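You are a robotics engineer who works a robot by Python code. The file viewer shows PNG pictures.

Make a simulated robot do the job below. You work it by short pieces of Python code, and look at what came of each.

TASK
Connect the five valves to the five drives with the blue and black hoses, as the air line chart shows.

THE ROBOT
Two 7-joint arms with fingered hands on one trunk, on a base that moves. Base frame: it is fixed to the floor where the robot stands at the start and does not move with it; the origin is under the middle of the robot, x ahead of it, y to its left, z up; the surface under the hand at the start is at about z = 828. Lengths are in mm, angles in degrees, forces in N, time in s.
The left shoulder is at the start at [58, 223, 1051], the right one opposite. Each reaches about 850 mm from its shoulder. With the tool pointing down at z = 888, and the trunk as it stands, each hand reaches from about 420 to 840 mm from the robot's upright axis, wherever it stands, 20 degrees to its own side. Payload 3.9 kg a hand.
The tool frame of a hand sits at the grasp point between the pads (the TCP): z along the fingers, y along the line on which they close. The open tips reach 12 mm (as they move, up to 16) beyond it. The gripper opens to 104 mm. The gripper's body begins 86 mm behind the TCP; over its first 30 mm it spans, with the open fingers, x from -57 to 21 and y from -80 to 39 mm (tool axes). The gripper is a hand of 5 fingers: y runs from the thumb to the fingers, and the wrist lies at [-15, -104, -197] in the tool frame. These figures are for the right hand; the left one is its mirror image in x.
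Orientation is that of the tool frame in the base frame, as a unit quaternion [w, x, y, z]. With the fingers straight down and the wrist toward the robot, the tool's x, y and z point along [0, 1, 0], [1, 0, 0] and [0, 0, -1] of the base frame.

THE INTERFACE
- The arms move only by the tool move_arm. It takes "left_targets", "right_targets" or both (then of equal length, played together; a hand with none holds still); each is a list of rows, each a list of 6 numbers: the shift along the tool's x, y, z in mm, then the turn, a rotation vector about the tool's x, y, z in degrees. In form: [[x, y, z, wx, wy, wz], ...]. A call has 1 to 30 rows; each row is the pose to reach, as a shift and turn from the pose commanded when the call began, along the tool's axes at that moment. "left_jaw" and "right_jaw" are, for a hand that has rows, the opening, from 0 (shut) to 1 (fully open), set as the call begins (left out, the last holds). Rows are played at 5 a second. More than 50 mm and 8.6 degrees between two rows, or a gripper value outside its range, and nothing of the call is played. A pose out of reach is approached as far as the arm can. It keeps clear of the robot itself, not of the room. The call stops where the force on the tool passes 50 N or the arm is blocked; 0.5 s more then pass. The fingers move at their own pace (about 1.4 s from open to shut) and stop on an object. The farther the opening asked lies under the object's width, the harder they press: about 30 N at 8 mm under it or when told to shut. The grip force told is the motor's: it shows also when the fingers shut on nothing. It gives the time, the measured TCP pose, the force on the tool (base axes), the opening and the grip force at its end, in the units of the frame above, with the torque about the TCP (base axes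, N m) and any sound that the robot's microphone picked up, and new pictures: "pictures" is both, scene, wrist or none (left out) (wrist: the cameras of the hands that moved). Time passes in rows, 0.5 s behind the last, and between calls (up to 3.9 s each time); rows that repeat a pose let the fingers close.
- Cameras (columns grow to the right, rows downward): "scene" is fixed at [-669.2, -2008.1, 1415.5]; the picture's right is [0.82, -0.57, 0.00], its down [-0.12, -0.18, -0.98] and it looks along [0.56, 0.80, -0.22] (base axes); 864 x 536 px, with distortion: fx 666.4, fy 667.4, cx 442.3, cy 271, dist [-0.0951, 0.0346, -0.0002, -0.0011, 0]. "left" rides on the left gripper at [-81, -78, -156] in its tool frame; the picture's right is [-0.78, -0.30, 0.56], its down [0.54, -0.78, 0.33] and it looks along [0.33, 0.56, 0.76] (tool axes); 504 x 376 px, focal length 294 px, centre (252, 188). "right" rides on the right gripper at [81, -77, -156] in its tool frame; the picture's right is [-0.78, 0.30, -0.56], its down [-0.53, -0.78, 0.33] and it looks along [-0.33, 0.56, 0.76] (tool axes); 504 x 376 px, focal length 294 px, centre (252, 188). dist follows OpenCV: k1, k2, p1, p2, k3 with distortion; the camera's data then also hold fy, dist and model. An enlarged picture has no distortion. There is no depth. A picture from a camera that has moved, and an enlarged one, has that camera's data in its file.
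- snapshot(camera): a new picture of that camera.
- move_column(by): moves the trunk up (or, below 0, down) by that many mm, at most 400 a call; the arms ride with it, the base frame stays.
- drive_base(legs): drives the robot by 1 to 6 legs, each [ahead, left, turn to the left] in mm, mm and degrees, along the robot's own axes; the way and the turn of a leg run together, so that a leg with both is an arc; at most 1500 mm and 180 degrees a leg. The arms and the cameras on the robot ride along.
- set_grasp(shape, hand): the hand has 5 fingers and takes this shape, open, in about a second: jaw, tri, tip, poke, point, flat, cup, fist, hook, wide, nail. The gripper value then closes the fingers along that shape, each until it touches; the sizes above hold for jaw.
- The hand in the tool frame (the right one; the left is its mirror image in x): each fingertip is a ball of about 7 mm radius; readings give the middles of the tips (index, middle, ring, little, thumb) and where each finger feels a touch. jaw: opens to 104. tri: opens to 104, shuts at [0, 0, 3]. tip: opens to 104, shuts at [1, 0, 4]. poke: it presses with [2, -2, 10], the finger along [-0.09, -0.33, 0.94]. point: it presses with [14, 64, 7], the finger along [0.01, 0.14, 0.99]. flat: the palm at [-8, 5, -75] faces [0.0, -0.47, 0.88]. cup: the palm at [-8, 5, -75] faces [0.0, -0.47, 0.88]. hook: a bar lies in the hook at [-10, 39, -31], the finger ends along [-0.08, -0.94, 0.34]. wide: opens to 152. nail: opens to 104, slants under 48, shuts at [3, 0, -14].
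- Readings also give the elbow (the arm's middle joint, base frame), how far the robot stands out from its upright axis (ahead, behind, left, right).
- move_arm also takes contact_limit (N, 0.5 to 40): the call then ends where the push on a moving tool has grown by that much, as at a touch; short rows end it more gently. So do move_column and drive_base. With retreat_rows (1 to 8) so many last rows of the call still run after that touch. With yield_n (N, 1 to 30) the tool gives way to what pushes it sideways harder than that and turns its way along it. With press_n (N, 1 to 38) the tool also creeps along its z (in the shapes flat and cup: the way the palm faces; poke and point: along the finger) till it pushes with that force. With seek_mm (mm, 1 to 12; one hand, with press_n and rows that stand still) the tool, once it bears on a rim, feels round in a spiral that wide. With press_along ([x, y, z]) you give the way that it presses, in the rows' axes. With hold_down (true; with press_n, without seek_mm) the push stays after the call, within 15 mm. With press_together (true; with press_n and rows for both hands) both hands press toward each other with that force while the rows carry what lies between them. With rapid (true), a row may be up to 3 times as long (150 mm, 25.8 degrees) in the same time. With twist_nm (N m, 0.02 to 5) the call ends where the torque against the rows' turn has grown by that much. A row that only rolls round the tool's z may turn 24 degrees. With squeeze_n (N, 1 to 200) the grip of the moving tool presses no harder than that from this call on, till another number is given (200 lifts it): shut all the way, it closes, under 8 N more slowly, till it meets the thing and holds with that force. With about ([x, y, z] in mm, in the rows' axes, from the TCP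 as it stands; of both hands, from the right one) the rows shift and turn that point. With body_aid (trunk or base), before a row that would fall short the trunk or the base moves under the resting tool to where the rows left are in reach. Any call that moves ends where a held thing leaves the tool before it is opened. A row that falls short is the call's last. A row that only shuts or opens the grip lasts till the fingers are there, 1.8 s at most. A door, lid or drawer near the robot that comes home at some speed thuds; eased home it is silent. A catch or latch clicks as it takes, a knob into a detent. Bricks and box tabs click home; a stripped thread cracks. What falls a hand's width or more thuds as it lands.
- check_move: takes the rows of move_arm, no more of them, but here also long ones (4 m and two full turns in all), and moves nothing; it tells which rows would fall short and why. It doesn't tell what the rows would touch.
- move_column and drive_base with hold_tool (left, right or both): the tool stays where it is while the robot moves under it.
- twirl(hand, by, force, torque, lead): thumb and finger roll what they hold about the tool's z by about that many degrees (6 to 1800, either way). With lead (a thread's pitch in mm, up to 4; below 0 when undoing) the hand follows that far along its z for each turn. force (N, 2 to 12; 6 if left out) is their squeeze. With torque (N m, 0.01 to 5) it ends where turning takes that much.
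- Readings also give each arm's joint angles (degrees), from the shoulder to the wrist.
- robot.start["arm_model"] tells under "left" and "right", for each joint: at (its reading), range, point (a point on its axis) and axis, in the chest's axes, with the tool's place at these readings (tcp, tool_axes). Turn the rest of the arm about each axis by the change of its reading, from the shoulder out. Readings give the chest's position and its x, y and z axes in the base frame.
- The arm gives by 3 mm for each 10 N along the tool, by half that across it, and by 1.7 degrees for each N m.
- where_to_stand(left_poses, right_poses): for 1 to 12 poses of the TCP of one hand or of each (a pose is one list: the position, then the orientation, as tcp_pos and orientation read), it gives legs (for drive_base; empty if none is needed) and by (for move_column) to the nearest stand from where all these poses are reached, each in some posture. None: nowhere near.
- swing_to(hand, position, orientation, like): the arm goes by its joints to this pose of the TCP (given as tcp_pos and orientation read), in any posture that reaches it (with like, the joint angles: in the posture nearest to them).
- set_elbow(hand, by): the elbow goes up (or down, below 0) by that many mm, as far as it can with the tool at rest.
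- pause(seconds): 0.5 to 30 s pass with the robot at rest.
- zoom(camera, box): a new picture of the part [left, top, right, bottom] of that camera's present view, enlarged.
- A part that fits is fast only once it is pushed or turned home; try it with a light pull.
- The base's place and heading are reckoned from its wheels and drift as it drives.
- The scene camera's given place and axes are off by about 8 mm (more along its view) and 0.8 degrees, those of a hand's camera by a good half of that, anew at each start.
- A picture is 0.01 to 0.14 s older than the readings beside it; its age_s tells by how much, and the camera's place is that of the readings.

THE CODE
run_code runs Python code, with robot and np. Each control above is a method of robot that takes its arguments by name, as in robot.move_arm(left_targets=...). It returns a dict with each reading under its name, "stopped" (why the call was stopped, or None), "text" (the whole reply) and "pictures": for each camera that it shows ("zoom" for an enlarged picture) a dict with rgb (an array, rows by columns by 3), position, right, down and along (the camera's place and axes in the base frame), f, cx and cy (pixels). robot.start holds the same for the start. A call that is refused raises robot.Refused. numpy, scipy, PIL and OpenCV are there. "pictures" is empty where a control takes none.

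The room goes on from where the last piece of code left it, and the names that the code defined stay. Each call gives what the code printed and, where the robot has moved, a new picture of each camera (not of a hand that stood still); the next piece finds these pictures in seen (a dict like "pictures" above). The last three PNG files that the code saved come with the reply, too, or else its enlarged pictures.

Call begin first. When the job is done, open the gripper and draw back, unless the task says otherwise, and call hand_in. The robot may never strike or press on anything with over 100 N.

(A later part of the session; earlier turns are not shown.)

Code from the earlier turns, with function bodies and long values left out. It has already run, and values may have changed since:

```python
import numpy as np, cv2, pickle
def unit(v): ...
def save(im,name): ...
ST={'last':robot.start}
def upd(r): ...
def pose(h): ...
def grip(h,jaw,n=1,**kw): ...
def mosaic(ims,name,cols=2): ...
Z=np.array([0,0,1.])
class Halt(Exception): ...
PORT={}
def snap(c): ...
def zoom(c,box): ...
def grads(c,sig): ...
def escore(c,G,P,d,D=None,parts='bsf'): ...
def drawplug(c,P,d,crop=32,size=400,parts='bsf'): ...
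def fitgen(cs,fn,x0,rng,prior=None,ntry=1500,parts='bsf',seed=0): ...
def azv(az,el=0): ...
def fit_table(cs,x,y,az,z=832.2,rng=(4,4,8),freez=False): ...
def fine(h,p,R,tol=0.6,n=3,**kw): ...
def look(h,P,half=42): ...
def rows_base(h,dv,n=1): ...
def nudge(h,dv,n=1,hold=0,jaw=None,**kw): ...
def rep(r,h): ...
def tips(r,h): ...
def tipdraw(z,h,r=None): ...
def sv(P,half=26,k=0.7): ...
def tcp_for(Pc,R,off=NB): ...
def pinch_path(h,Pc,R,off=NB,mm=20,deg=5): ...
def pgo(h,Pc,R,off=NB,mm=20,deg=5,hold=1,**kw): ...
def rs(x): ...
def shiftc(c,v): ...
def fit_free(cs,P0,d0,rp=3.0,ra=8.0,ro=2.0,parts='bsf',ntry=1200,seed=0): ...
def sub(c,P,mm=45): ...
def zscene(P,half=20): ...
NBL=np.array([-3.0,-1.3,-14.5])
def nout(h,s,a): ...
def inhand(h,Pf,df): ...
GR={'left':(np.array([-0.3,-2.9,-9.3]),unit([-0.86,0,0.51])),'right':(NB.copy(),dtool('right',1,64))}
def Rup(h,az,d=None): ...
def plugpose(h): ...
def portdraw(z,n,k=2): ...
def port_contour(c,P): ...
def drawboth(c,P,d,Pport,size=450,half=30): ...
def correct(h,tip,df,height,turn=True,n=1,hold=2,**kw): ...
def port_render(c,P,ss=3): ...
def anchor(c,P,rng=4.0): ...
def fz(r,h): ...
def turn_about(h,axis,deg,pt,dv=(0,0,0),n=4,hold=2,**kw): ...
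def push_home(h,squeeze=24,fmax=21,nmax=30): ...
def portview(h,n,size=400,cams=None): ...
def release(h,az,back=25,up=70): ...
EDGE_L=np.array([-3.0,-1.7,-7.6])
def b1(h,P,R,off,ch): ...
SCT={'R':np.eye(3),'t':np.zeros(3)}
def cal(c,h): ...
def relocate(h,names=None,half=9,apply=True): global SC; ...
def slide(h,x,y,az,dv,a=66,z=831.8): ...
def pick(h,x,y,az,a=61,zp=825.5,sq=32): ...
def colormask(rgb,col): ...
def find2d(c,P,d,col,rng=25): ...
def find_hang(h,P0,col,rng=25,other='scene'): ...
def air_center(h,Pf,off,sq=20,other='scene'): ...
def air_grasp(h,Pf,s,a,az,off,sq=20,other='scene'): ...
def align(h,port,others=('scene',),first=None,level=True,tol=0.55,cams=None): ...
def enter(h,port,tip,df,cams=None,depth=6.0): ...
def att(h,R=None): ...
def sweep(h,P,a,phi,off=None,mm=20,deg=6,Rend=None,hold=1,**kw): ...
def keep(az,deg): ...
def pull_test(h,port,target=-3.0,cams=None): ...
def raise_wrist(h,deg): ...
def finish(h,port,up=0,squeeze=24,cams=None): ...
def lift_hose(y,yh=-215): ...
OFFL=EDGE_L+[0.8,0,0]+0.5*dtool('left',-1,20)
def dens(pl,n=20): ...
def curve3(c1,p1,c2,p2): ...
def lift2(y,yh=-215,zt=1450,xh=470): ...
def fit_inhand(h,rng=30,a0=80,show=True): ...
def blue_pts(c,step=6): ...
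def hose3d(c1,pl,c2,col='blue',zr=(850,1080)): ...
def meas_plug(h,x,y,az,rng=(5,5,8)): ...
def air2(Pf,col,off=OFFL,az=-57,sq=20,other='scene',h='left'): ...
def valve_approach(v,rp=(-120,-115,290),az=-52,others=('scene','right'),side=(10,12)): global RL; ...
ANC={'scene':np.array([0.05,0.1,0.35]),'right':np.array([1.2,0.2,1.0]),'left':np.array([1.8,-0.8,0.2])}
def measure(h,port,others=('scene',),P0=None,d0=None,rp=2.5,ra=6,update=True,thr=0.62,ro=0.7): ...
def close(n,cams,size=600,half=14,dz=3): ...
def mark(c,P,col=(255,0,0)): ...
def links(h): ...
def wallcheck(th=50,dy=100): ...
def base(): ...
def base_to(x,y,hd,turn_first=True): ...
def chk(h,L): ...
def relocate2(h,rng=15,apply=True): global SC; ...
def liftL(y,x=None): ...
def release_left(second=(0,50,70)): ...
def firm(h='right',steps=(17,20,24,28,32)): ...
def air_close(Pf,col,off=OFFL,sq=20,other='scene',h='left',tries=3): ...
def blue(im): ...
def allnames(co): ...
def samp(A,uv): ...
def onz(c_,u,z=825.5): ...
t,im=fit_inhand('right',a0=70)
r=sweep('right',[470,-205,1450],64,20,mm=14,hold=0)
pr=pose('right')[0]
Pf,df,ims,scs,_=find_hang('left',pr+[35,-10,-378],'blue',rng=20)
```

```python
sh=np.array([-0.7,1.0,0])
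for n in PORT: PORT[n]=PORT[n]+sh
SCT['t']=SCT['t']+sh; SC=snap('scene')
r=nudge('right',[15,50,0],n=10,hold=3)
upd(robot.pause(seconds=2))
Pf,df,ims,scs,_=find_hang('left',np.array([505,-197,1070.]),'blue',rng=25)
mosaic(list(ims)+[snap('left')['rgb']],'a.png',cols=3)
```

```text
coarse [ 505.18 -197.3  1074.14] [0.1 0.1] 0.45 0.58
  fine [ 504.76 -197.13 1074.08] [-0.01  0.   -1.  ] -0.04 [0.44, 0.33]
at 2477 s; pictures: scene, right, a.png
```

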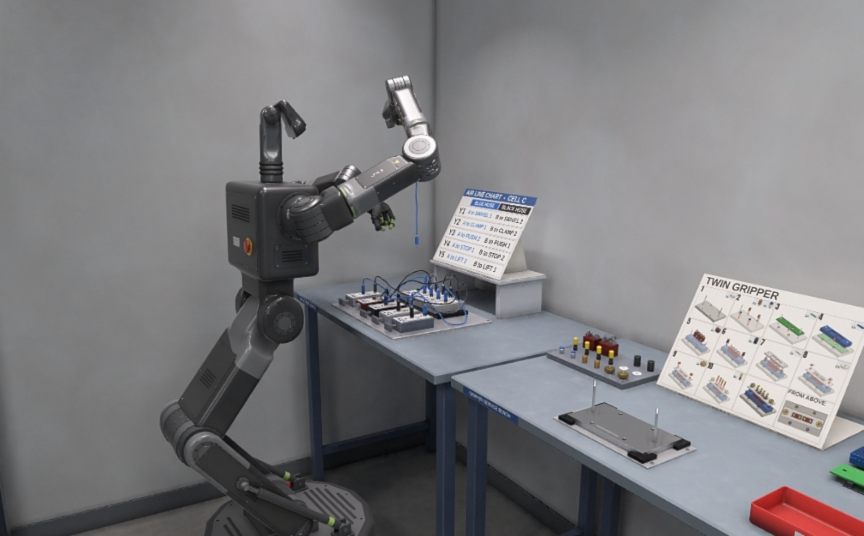

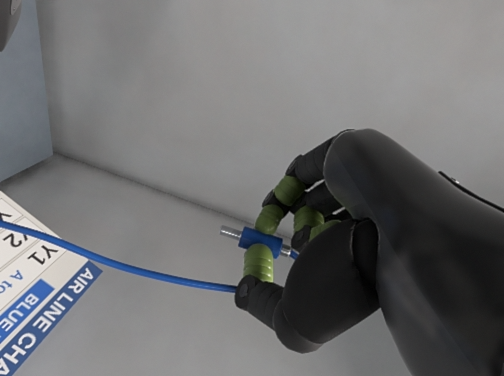

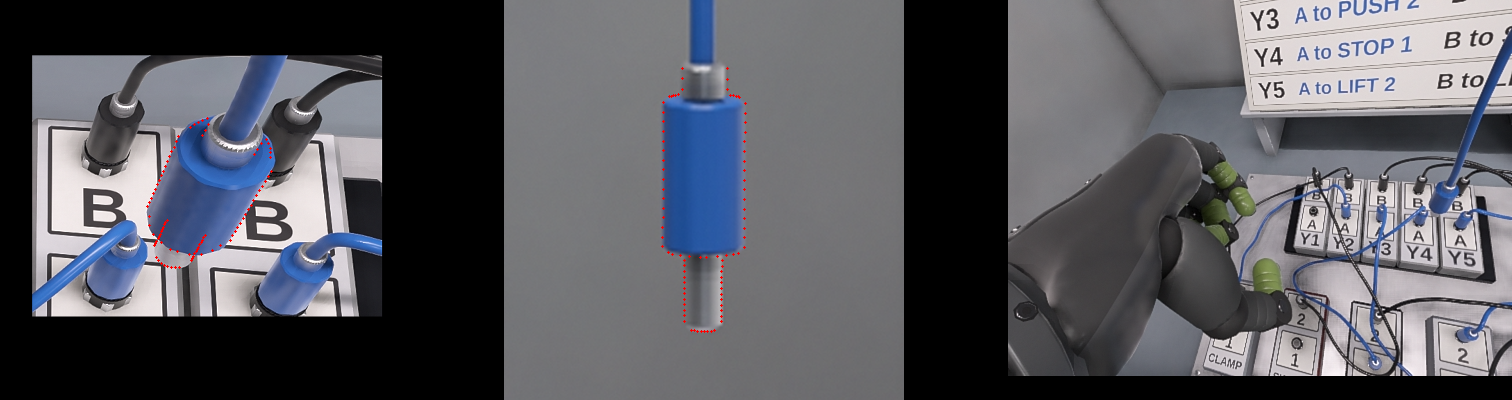

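```python
air2(Pf,'blue')
print(ST['last']['right_opening'],ST['last']['right_touch'])
```

```text
t 2478.6 pos [480.9, -158.7, 1070.7] F [0.5, -0.9, 0.3] T [-0.05, -0.01, 0.0] open 31.3 grip 0.0 
   J [87.9, 32.4, -77.6, 117.4, 50.3, -99.8, 116.5] elbow [296.8, 144.2, 1194.9]
  coarse [ 505.59 -192.32 1073.5 ] [1. 1.] 0.43 0.61
  fine [ 504.74 -192.1  1073.32] [ 0.02  0.01 -1.  ] 1.94 [0.37, 0.31]
t 2480.7 pos [507.6, -193.3, 1064.6] F [0.22, 0.07, -0.06] T [-0.02, 0.01, -0.01] open 31.3 grip 0.1 
   J [88.4, 25.8, -79.4, 109.0, 49.2, -97.8, 115.3] elbow [312.1, 111.0, 1195.1]
  coarse [ 505.38 -192.55 1074.09] [0.8 0.8] 0.44 0.49
  fine [ 504.78 -191.68 1074.24] [ 0.02  0.03 -1.  ] 1.84 [0.38, 0.35]
  coarse [ 505.76 -192.57 1074.42] [0.9 0.9] 0.4 0.52
  fine [ 504.75 -191.69 1074.28] [ 0.02  0.03 -1.  ] 1.9 [0.38, 0.37]
  dv [-1.17  2.    2.35]
  coarse [ 505.38 -193.15 1073.93] [0.9 0.9] 0.41 0.54
  fine [ 504.24 -192.49 1073.74] [ 0.01  0.03 -1.  ] 1.89 [0.37, 0.36]
  coarse [ 505.34 -192.83 1073.82] [1.1 1.1] 0.41 0.54
  fine [ 504.29 -192.47 1073.71] [ 0.02  0.03 -1.  ] 2.02 [0.37, 0.36]
  dv [-1.07 -0.59  0.32]
t 2491.5 pos [507.1, -191.4, 1066.0] F [0.15, -0.08, 0.12] T [-0.01, 0.02, 0.03] open 0.4 grip 12.9 ['stopped in row 5 (left hand): the held thing left the tool; the commanded pose is now the measured one']
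   tips [-5.6, 3.3, -15.2] [-1.7, -7.1, -16.3] touch None
   [ 505.32 -195.63 1071.98] [-0.05  0.26 -0.97] 0.04 [0.26, 0.05]
   in tool [-4.45 -3.82 -4.74] [0.55 0.1  0.83] a=33.8
Traceback (most recent call last):
  File "code310", line 1, in <module>
    air2(Pf,'blue')
    ~~~~^^^^^^^^^^^
  File "code148", line 24, in air2
    if r[h+'_opening']<2: raise Halt('missed')
                          ^^^^^^^^^^^^^^^^^^^^
Halt: missed
at 2492 s; pictures: scene, left, a.png
```

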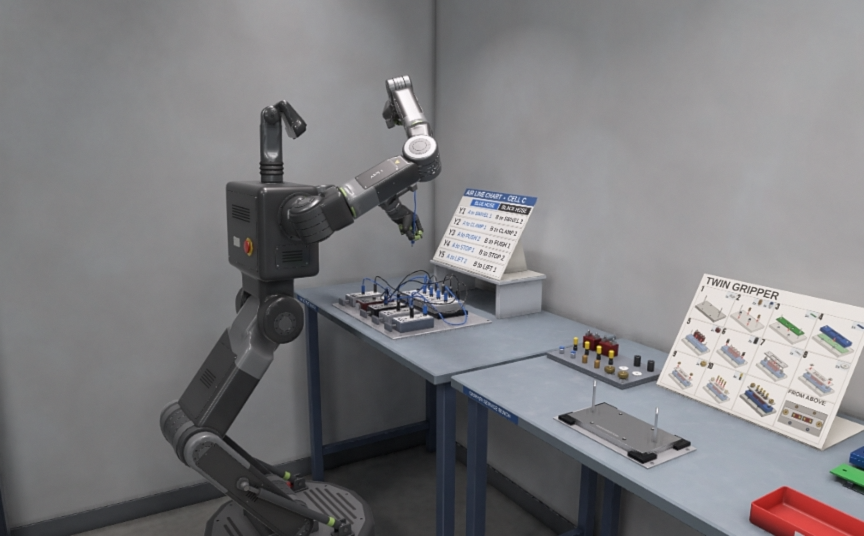

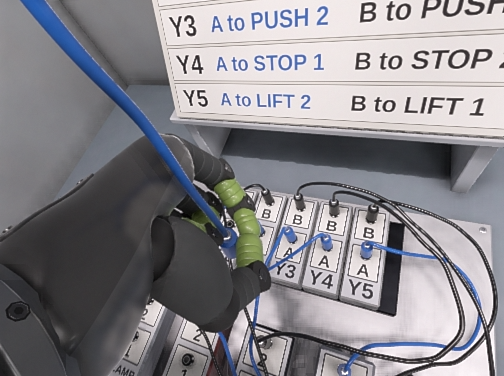

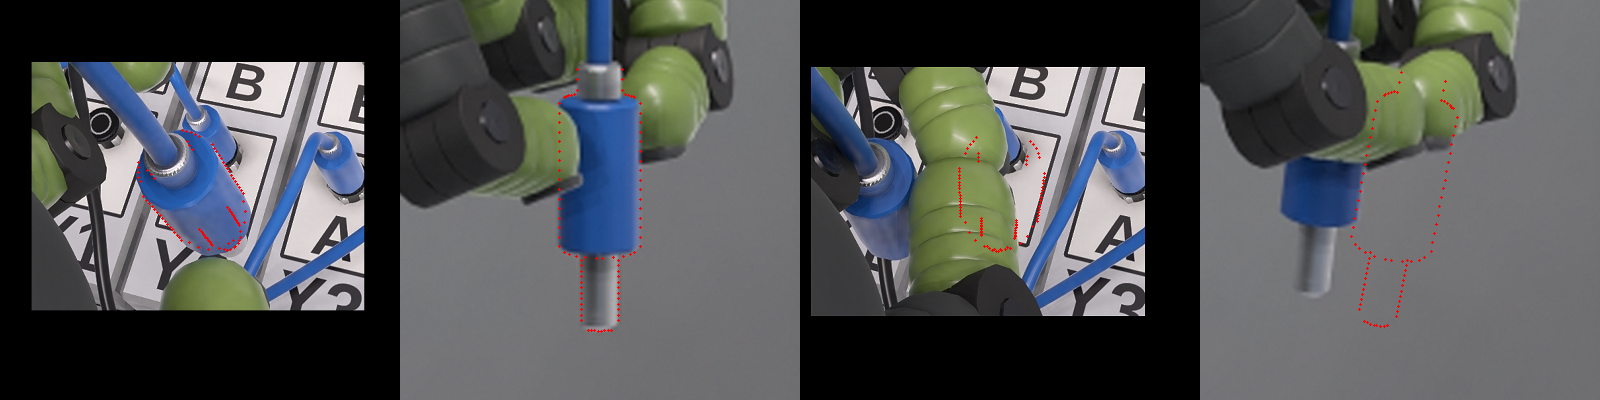

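```python
r=grip('left',0.33,n=5,squeeze_n=200)
upd(robot.pause(seconds=3))
print(OFFL, ST['last']['right_opening'],ST['last']['right_touch'])
Pf,df,ims,scs,_=find_hang('left',np.array([504.5,-192.5,1073.7]),'blue',rng=14)
mosaic(list(ims)+[snap('left')['rgb']],'a.png',cols=3)
```

```text
[-2.03 -1.7  -7.13] 5.1 [[4.2, 3.5, -12.3], None, None, None, [3.3, -7.5, -13.7]]
  coarse [ 506.24 -185.8  1073.44] [0.8 0.8] 0.36 0.39
  fine [ 504.66 -186.12 1074.14] [ 0.01  0.07 -1.  ] 1.98 [0.31, 0.35]
at 2496 s; pictures: scene, left, a.png
```

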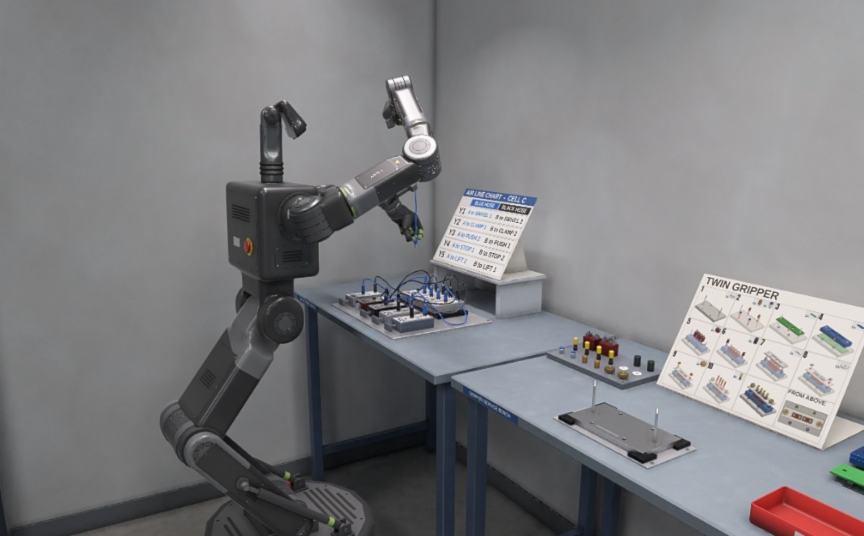

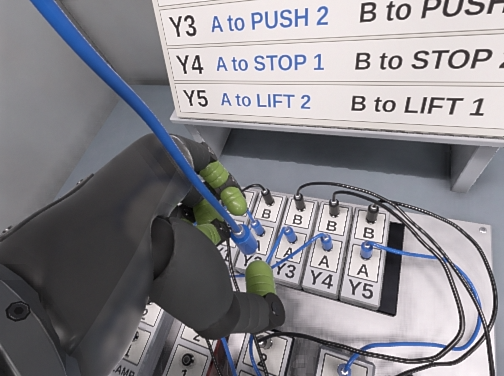

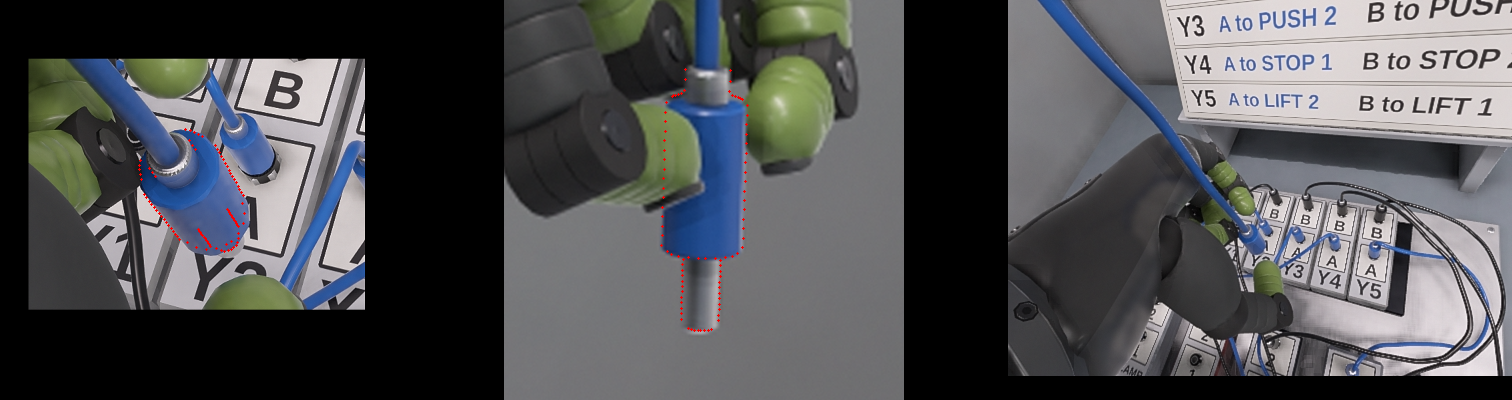

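```python
import inspect
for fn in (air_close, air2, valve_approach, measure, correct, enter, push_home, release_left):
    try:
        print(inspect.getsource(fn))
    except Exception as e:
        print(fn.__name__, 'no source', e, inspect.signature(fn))
print(pose('left'), pose('right'))
print(Pf, OFFL)
```

```text
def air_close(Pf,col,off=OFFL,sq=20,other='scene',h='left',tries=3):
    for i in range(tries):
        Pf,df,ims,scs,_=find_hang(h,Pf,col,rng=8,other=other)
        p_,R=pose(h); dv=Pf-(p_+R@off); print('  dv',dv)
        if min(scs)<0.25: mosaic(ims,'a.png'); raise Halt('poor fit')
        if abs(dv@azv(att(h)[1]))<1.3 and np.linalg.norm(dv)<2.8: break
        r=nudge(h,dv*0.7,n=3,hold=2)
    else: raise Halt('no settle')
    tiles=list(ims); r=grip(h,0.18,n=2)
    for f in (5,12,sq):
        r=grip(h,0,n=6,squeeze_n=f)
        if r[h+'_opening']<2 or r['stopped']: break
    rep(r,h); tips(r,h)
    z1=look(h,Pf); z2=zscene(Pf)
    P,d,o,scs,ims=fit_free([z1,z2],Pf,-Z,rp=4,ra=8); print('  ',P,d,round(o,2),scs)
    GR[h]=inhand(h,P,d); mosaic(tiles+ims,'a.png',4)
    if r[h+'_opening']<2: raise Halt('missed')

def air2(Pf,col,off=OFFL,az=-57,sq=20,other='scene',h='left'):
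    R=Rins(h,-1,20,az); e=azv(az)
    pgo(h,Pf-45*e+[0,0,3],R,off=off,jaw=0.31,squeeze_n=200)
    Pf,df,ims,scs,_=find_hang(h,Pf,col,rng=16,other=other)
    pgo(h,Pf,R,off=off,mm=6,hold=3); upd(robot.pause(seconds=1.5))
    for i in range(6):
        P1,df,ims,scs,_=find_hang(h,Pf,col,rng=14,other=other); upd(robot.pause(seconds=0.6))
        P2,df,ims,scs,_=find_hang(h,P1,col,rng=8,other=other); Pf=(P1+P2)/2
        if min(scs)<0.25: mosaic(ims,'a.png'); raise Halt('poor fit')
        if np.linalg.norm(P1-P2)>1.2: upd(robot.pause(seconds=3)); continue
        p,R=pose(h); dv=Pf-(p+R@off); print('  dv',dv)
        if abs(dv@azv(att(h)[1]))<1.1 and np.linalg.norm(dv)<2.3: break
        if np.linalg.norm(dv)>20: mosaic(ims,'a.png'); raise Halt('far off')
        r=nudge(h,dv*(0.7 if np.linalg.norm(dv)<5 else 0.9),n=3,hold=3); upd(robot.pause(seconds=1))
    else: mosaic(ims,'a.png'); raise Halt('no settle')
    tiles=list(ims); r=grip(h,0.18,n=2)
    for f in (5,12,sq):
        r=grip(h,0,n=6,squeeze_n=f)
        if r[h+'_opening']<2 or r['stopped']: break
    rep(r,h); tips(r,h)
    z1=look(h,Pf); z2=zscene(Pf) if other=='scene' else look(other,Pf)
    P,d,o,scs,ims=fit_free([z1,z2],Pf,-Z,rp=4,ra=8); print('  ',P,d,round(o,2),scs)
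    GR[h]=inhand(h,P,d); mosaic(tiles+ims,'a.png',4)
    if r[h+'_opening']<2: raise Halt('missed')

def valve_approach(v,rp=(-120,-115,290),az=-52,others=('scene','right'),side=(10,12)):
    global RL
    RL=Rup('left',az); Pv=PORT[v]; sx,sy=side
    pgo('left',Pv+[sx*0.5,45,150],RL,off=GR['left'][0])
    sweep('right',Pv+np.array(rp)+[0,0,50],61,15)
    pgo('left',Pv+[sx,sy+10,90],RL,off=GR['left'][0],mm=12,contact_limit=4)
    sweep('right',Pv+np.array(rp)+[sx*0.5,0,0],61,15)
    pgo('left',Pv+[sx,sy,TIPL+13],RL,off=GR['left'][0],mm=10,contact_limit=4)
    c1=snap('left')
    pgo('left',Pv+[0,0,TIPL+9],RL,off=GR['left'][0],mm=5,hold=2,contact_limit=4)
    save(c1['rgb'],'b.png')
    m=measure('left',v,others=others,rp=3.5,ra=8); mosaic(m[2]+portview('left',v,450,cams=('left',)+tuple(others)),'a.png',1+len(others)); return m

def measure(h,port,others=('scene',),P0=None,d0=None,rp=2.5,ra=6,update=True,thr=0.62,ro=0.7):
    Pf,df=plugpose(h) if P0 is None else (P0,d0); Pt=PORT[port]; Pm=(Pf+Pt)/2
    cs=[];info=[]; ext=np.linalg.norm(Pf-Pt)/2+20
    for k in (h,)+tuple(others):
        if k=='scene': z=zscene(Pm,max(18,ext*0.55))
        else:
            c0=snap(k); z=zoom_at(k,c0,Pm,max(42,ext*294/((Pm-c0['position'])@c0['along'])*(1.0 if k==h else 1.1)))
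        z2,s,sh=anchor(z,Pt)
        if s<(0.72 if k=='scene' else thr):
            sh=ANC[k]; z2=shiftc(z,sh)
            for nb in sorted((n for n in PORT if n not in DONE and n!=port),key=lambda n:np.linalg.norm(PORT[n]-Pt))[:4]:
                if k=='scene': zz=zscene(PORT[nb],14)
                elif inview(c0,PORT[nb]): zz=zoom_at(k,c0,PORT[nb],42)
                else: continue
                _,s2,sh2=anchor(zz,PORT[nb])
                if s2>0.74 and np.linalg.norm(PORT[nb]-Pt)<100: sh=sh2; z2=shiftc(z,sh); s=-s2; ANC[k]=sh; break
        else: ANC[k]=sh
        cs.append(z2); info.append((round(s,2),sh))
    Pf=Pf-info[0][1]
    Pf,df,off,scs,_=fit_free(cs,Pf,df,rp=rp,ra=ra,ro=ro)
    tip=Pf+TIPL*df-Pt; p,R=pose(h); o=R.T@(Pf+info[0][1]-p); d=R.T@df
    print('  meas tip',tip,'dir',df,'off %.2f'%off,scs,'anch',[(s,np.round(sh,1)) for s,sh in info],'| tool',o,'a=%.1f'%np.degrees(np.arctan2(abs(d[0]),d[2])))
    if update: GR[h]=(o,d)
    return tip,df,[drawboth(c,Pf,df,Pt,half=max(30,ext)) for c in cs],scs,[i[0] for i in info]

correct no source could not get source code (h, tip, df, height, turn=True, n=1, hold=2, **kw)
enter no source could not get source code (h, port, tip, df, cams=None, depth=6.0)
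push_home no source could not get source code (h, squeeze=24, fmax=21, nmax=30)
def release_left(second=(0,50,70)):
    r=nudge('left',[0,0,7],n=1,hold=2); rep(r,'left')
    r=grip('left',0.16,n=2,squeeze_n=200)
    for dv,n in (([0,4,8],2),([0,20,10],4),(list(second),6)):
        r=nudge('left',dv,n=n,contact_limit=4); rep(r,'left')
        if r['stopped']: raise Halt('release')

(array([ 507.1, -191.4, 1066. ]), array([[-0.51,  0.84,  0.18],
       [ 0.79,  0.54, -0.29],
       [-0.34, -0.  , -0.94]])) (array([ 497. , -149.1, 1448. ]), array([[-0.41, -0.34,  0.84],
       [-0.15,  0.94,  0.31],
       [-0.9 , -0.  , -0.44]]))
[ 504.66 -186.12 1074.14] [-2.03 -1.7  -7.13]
at 2496 s; pictures: none, as the robot has not moved
```

```python
P1,df,ims,scs,_=find_hang('left',Pf,'blue',rng=10,other='scene')
p_,R=pose('left'); print(P1,df,scs,'tool',R.T@(P1-p_))
mosaic(ims,'a.png',2)
c=snap('left'); save(c['rgb'],'b.png')
tips(ST['last'],'left')
```

```text
coarse [ 504.31 -188.52 1074.24] [1. 1.] 0.34 0.4
  fine [ 504.   -187.31 1073.97] [-0.04 -0.01 -1.  ] 1.85 [0.32, 0.35]
[ 504.   -187.31 1073.97] [-0.04 -0.01 -1.  ] [0.32, 0.35] tool [ 2.13 -0.42 -9.22]
   tips [-2.6, 24.0, -12.7] [-2.1, -24.3, -14.6] touch [[-1.7, 3.8, -15.5], None, None, None, [-0.8, -5.7, -16.5]]
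at 2496 s; pictures: a.png, b.png
```

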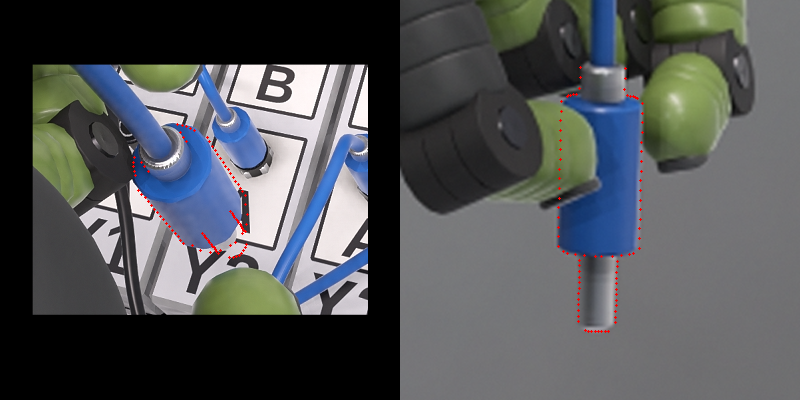

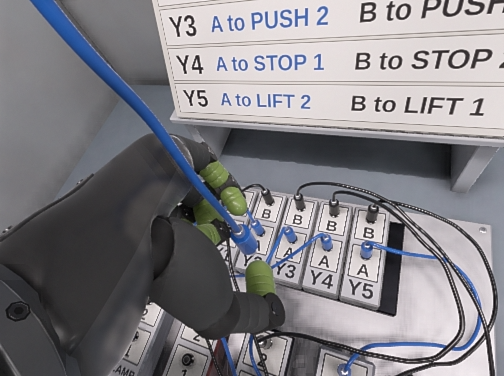

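```python
Pf=P1
offa=OFFL+0.8*np.array([-0.94,0,0.34])
p_,R=pose('left'); dv=Pf-(p_+R@offa); print(dv)
r=nudge('left',dv,n=4,hold=3); rep(r,'left')
upd(robot.pause(seconds=2))
for i in range(2):
    P1,df,ims,scs,_=find_hang('left',Pf,'blue',rng=8,other='scene')
    p_,R=pose('left'); print(P1,df,scs,'tool',R.T@(P1-p_)); upd(robot.pause(seconds=0.7))
Pf=P1
mosaic(ims,'a.png',2)
```

```text
[-1.86  5.25  0.56]
t 2497.9 pos [505.5, -185.6, 1065.7] F [0.3, 0.32, 0.49] T [0.0, -0.02, -0.03] open 32.9 grip 0.1 
  coarse [ 506.39 -185.52 1073.68] [0.6 0.6] 0.39 0.55
  fine [ 505.58 -185.04 1073.25] [ 0.    0.06 -1.  ] 1.76 [0.33, 0.37]
[ 505.58 -185.04 1073.25] [ 0.    0.06 -1.  ] [0.33, 0.37] tool [-2.14  0.34 -7.26]
  coarse [ 506.39 -185.52 1073.68] [0.6 0.6] 0.39 0.55
  fine [ 505.1  -185.45 1073.42] [-0.03  0.03 -1.  ] 1.99 [0.36, 0.37]
[ 505.1  -185.45 1073.42] [-0.03  0.03 -1.  ] [0.36, 0.37] tool [-2.28 -0.3  -7.38]
at 2501 s; pictures: scene, left, a.png
```

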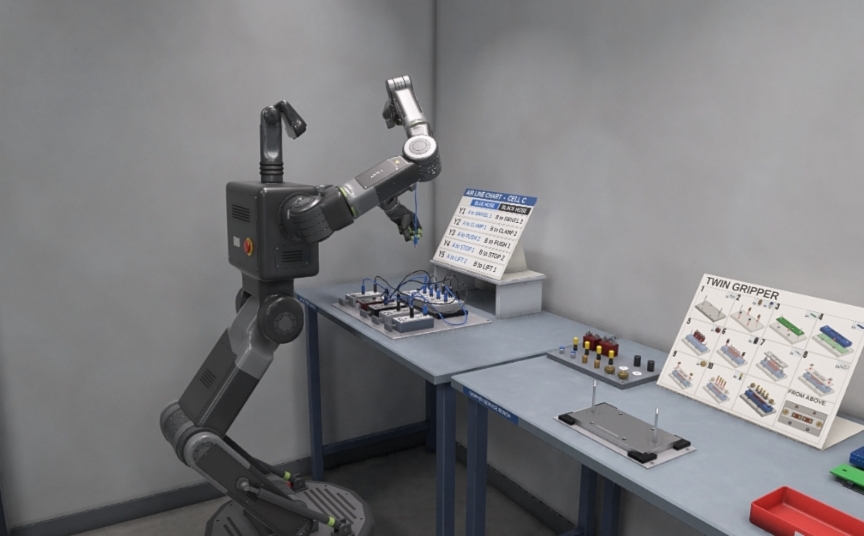

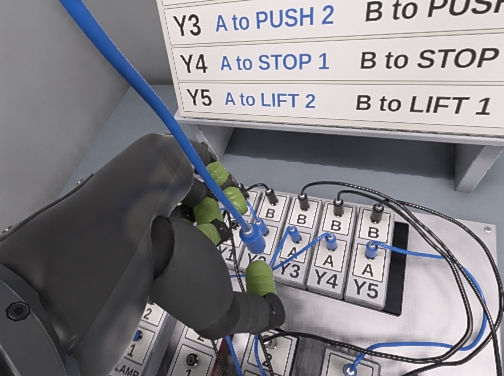

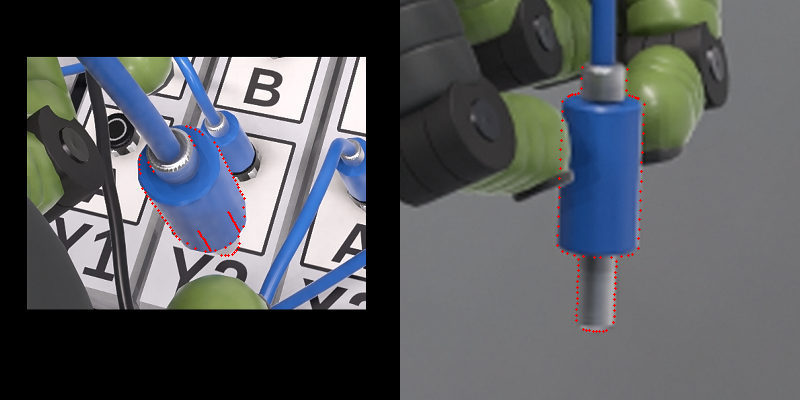

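```python
p_,R=pose('left'); dv=Pf-(p_+R@offa); print(dv)
r=nudge('left',dv*0.8,n=2,hold=3); upd(robot.pause(seconds=1.5))
try:
    air_close(Pf,'blue',off=offa)
except Halt as e: print('HALT',e)
print(GR['left'])
```

```text
[0.83 1.31 0.32]
  coarse [ 506.37 -185.34 1073.45] [0.6 0.6] 0.36 0.57
  fine [ 504.85 -185.28 1073.36] [-0.02  0.03 -1.  ] 2.33 [0.36, 0.38]
  dv [ 0.28  1.88 -1.25]
  coarse [ 505.95 -185.6  1073.42] [1.1 1.1] 0.34 0.59
  fine [ 504.55 -184.9  1073.34] [-0.03  0.03 -1.  ] 2.74 [0.38, 0.38]
  dv [-0.52 -0.85 -0.66]
t 2510.9 pos [506.3, -182.9, 1066.7] F [0.09, 0.18, -0.03] T [-0.01, 0.0, -0.04] open 5.3 grip 8.5 
   tips [-3.1, 8.4, -12.6] [-3.8, -11.8, -15.4] touch [[-6.3, 5.3, -6.9], None, None, None, [-7.3, -7.0, -8.3]]
   [ 509.35 -188.28 1072.68] [-0.06  0.05 -1.  ] 2.2 [0.32, 0.32]
   in tool [-7.83 -0.38 -3.55] [ 0.41 -0.02  0.91] a=24.0
(array([-7.83, -0.38, -3.55]), array([ 0.41, -0.02,  0.91]))
at 2511 s; pictures: scene, left, a.png
```

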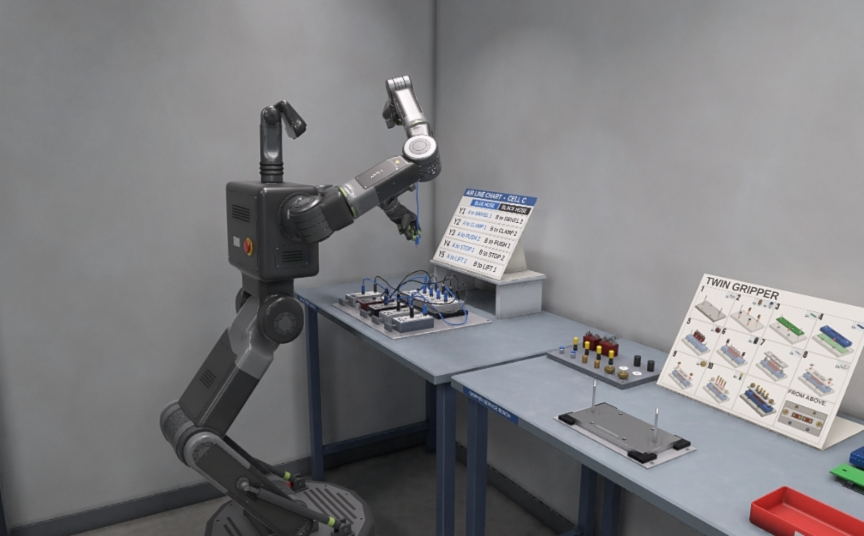

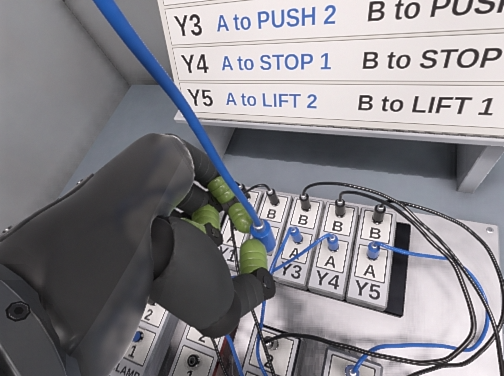

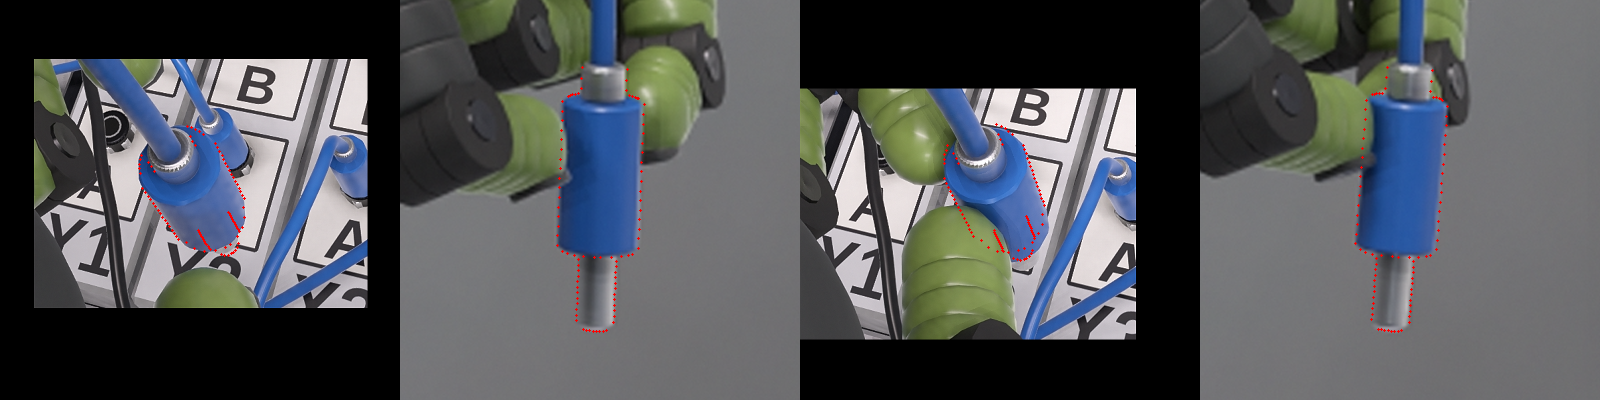

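```python
print(EDGE_L,NBL,OFFL)
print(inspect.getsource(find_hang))
r=grip('left',0.31,n=3,squeeze_n=200); upd(robot.pause(seconds=3))
for i in range(2):
    P1,df,ims,scs,cs=find_hang('left',Pf,'blue',rng=8,other='scene')
    p_,R=pose('left'); print(P1,df,scs,'tool',R.T@(P1-p_)); upd(robot.pause(seconds=0.7))
Pf=P1
mosaic(ims,'a.png',2)
```

```text
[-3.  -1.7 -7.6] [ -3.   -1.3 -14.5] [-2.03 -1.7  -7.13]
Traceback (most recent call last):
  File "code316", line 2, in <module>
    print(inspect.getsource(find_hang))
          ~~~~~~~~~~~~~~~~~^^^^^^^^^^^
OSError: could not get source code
at 2511 s; pictures: none, as the robot has not moved
```

```python
r=grip('left',0.31,n=3,squeeze_n=200); upd(robot.pause(seconds=3))
for i in range(2):
    P1,df,ims,scs,cs=find_hang('left',Pf,'blue',rng=8,other='scene')
    p_,R=pose('left'); print(P1,df,scs,'tool',R.T@(P1-p_)); upd(robot.pause(seconds=0.7))
Pf=P1
mosaic(ims,'a.png',2)
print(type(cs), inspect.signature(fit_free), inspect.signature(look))
```

```text
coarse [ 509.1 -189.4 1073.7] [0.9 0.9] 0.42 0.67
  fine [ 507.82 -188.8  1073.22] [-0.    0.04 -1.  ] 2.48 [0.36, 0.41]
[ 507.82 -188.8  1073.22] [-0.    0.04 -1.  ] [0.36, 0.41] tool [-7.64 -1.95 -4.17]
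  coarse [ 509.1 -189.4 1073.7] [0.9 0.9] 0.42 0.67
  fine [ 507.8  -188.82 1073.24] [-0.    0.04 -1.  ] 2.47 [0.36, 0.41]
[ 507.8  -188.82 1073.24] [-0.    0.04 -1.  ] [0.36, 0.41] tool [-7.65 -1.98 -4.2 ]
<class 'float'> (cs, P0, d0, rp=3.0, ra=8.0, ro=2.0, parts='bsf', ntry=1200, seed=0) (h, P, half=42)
at 2517 s; pictures: scene, left, a.png
```

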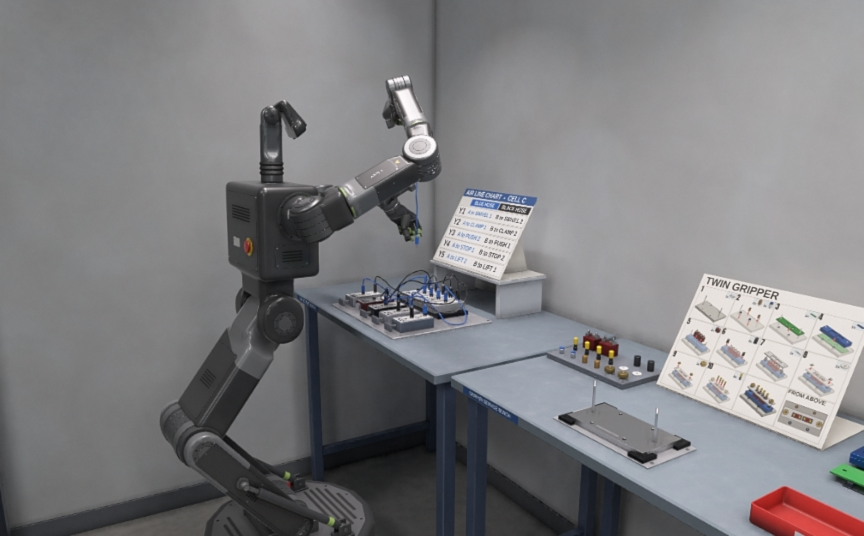

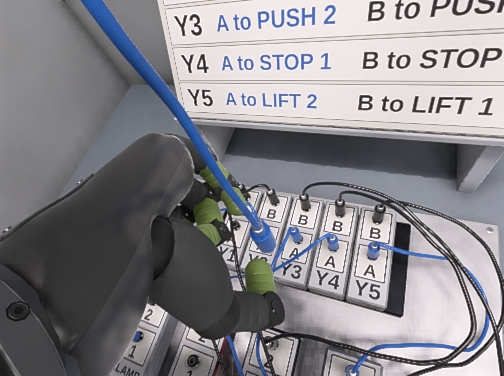

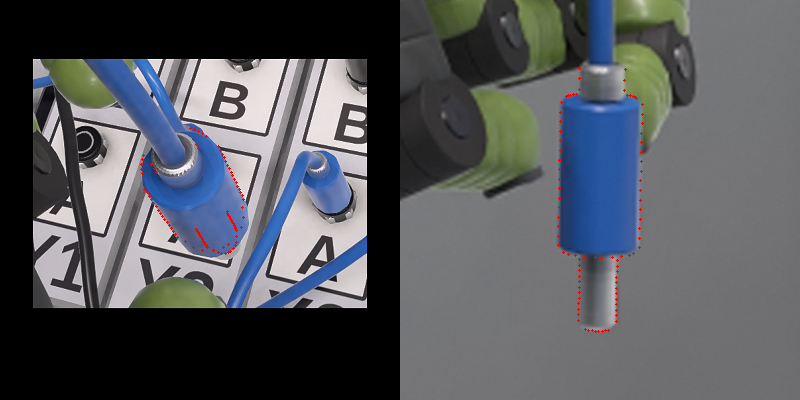

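```python
e=azv(att('left')[1]); print(e)
offb=OFFL+0.1*np.array([-0.94,0,0.34])
for i in range(5):
    p_,R=pose('left'); dv=Pf-(p_+R@offb); print('dv',dv,'along e %.2f'%(dv@e))
    if abs(dv@e)<0.45 and np.linalg.norm(dv)<1.8: break
    r=nudge('left',dv*(0.85 if i==0 else 0.6),n=3,hold=3); upd(robot.pause(seconds=1.2))
    P1,df,ims,scs,cs=find_hang('left',Pf,'blue',rng=6,other='scene'); Pf=P1
mosaic(ims,'a.png',2)
```

```text
[-0.54  0.84  0.  ]
dv [ 3.11 -5.35 -0.86] along e -6.19
  coarse [ 508.03 -191.01 1074.04] [1. 1.] 0.4 0.63
  fine [ 507.02 -190.33 1074.22] [ 0.01  0.05 -1.  ] 2.29 [0.32, 0.38]
dv [ 1.03 -1.96  1.32] along e -2.20
  coarse [ 508.18 -190.37 1074.04] [1.4 1.4] 0.38 0.51
  fine [ 506.61 -189.78 1073.6 ] [-0.01  0.03 -1.  ] 2.92 [0.37, 0.36]
dv [-0.18 -0.01  0.4 ] along e 0.09
at 2522 s; pictures: scene, left, a.png
```

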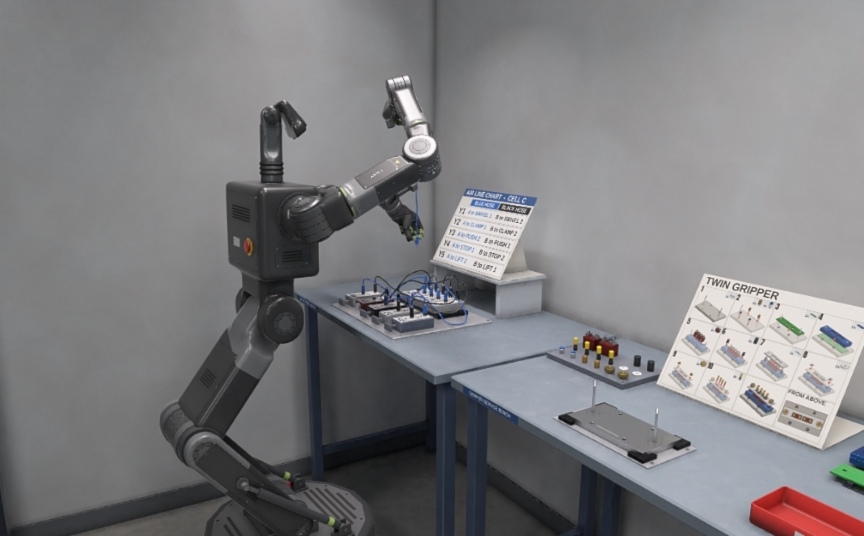

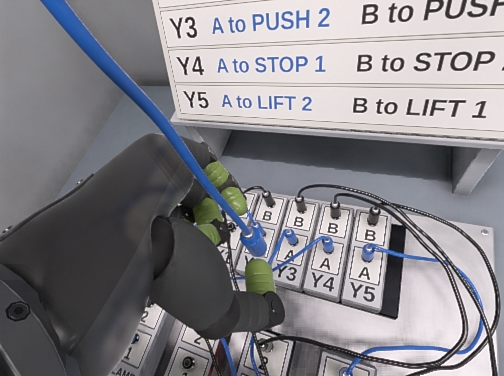

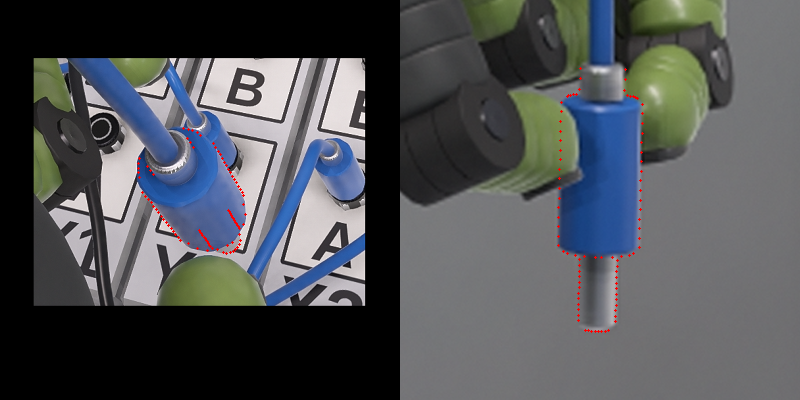

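```python
def close_only(h='left',sq=20):
    r=grip(h,0.18,n=2)
    for f in (5,12,sq):
        r=grip(h,0,n=6,squeeze_n=f); rep(r,h); tips(r,h)
        if r[h+'_opening']<2 or r['stopped']: break
    z1=look(h,Pf); z2=zscene(Pf)
    P,d,o,scs,ims=fit_free([z1,z2],Pf,-Z,rp=4,ra=8); print('  ',P,d,round(o,2),scs)
    GR[h]=inhand(h,P,d); mosaic(ims,'a.png',2)
    return P
P1=close_only()
```

```text
t 2525.2 pos [508.4, -189.2, 1065.9] F [-0.08, 0.06, 0.28] T [-0.03, 0.0, -0.02] open 7.4 grip 5.0 
   tips [-4.1, 9.7, -12.3] [-3.4, -12.8, -15.9] touch [[-3.3, 5.6, -13.4], None, None, None, [-2.6, -7.2, -14.8]]
t 2526.6 pos [508.4, -189.2, 1065.9] F [0.09, 0.02, -0.18] T [0.02, 0.03, 0.02] open 5.7 grip 11.9 
   tips [-2.8, 10.2, -12.7] [-1.7, -12.9, -15.9] touch [[-2.1, 4.5, -10.2], None, None, None, [-1.7, -6.6, -11.4]]
t 2527.9 pos [508.4, -189.2, 1065.9] F [-0.02, 0.32, 0.04] T [0.0, -0.04, 0.0] open 5.1 grip 20.2 
   tips [-4.4, 9.5, -13.1] [-2.4, -12.0, -14.7] touch [[-1.6, 4.3, -8.6], None, None, None, [-2.4, -6.7, -10.2]]
   [ 508.38 -189.74 1074.02] [-0.02  0.03 -1.  ] 2.96 [0.3, 0.33]
   in tool [-3.16 -0.35 -7.5 ] [0.37 0.   0.93] a=21.9
at 2528 s; pictures: scene, left, a.png
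```

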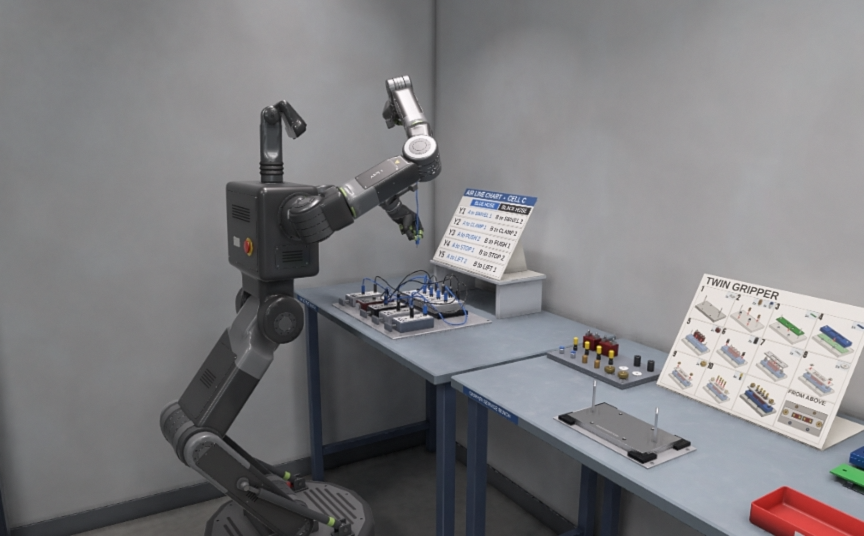

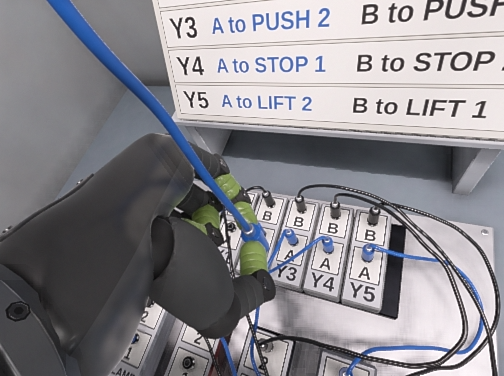

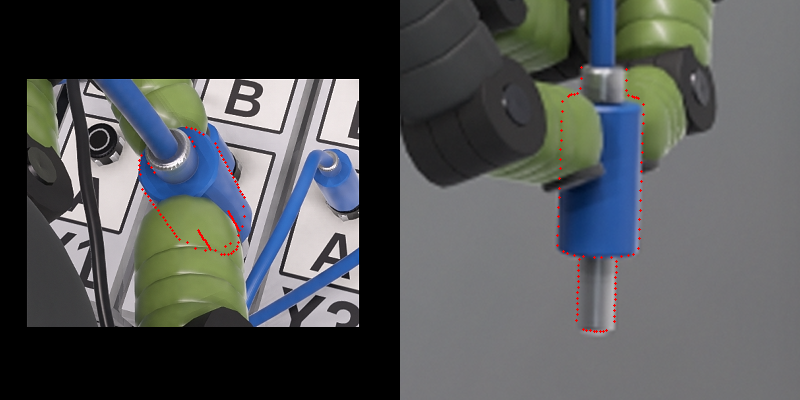

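```python
v='A1'; ANC['left']=np.zeros(3)
print(PORT['A1'],PORT['B1'],PORT['A2'],PORT['SWIVEL1'])
sweep('right',[460,-240,1330],61,20)
GR['left']=(GR['left'][0],unit([0.38,0.01,0.92]))
RL=Rup('left',-52); Pv=PORT[v]
pgo('left',Pv+[3,45,160],RL,off=GR['left'][0],mm=15,contact_limit=4)
print(pose('left'),pose('right'))
z=zscene(Pv+[0,0,60],70); save(z['rgb'],'a.png')
```

```text
[584.41 -81.52 878.28] [632.31 -84.46 878.34] [ 581.63 -127.51  878.27] [409.14 -74.91 870.43]
t 2530.9 pos [470.9, -234.3, 1326.1] F [0.9, 0.3, -0.3] T [-0.02, -0.02, 0.01] open 4.9 grip 13.2 
   J [104.0, 35.4, -60.8, 105.9, 91.4, -57.2, -51.8] elbow [288.9, -638.9, 1273.5]
t 2538.6 pos [586.1, -37.0, 1029.2] F [0.7, -0.3, 0.8] T [0.02, 0.0, -0.01] open 5.0 grip 20.1 
   J [82.5, 44.6, -77.8, 100.0, 46.9, -78.8, 100.5] elbow [254.8, 204.9, 1175.7]
(array([ 586.1,  -37. , 1029.2]), array([[-0.57,  0.79,  0.23],
       [ 0.73,  0.61, -0.3 ],
       [-0.38, -0.01, -0.93]])) (array([ 471.4, -232.5, 1326.9]), array([[-0.45, -0.34,  0.82],
       [-0.17,  0.94,  0.3 ],
       [-0.87, -0.01, -0.48]]))
at 2539 s; pictures: scene, right, left, a.png
```

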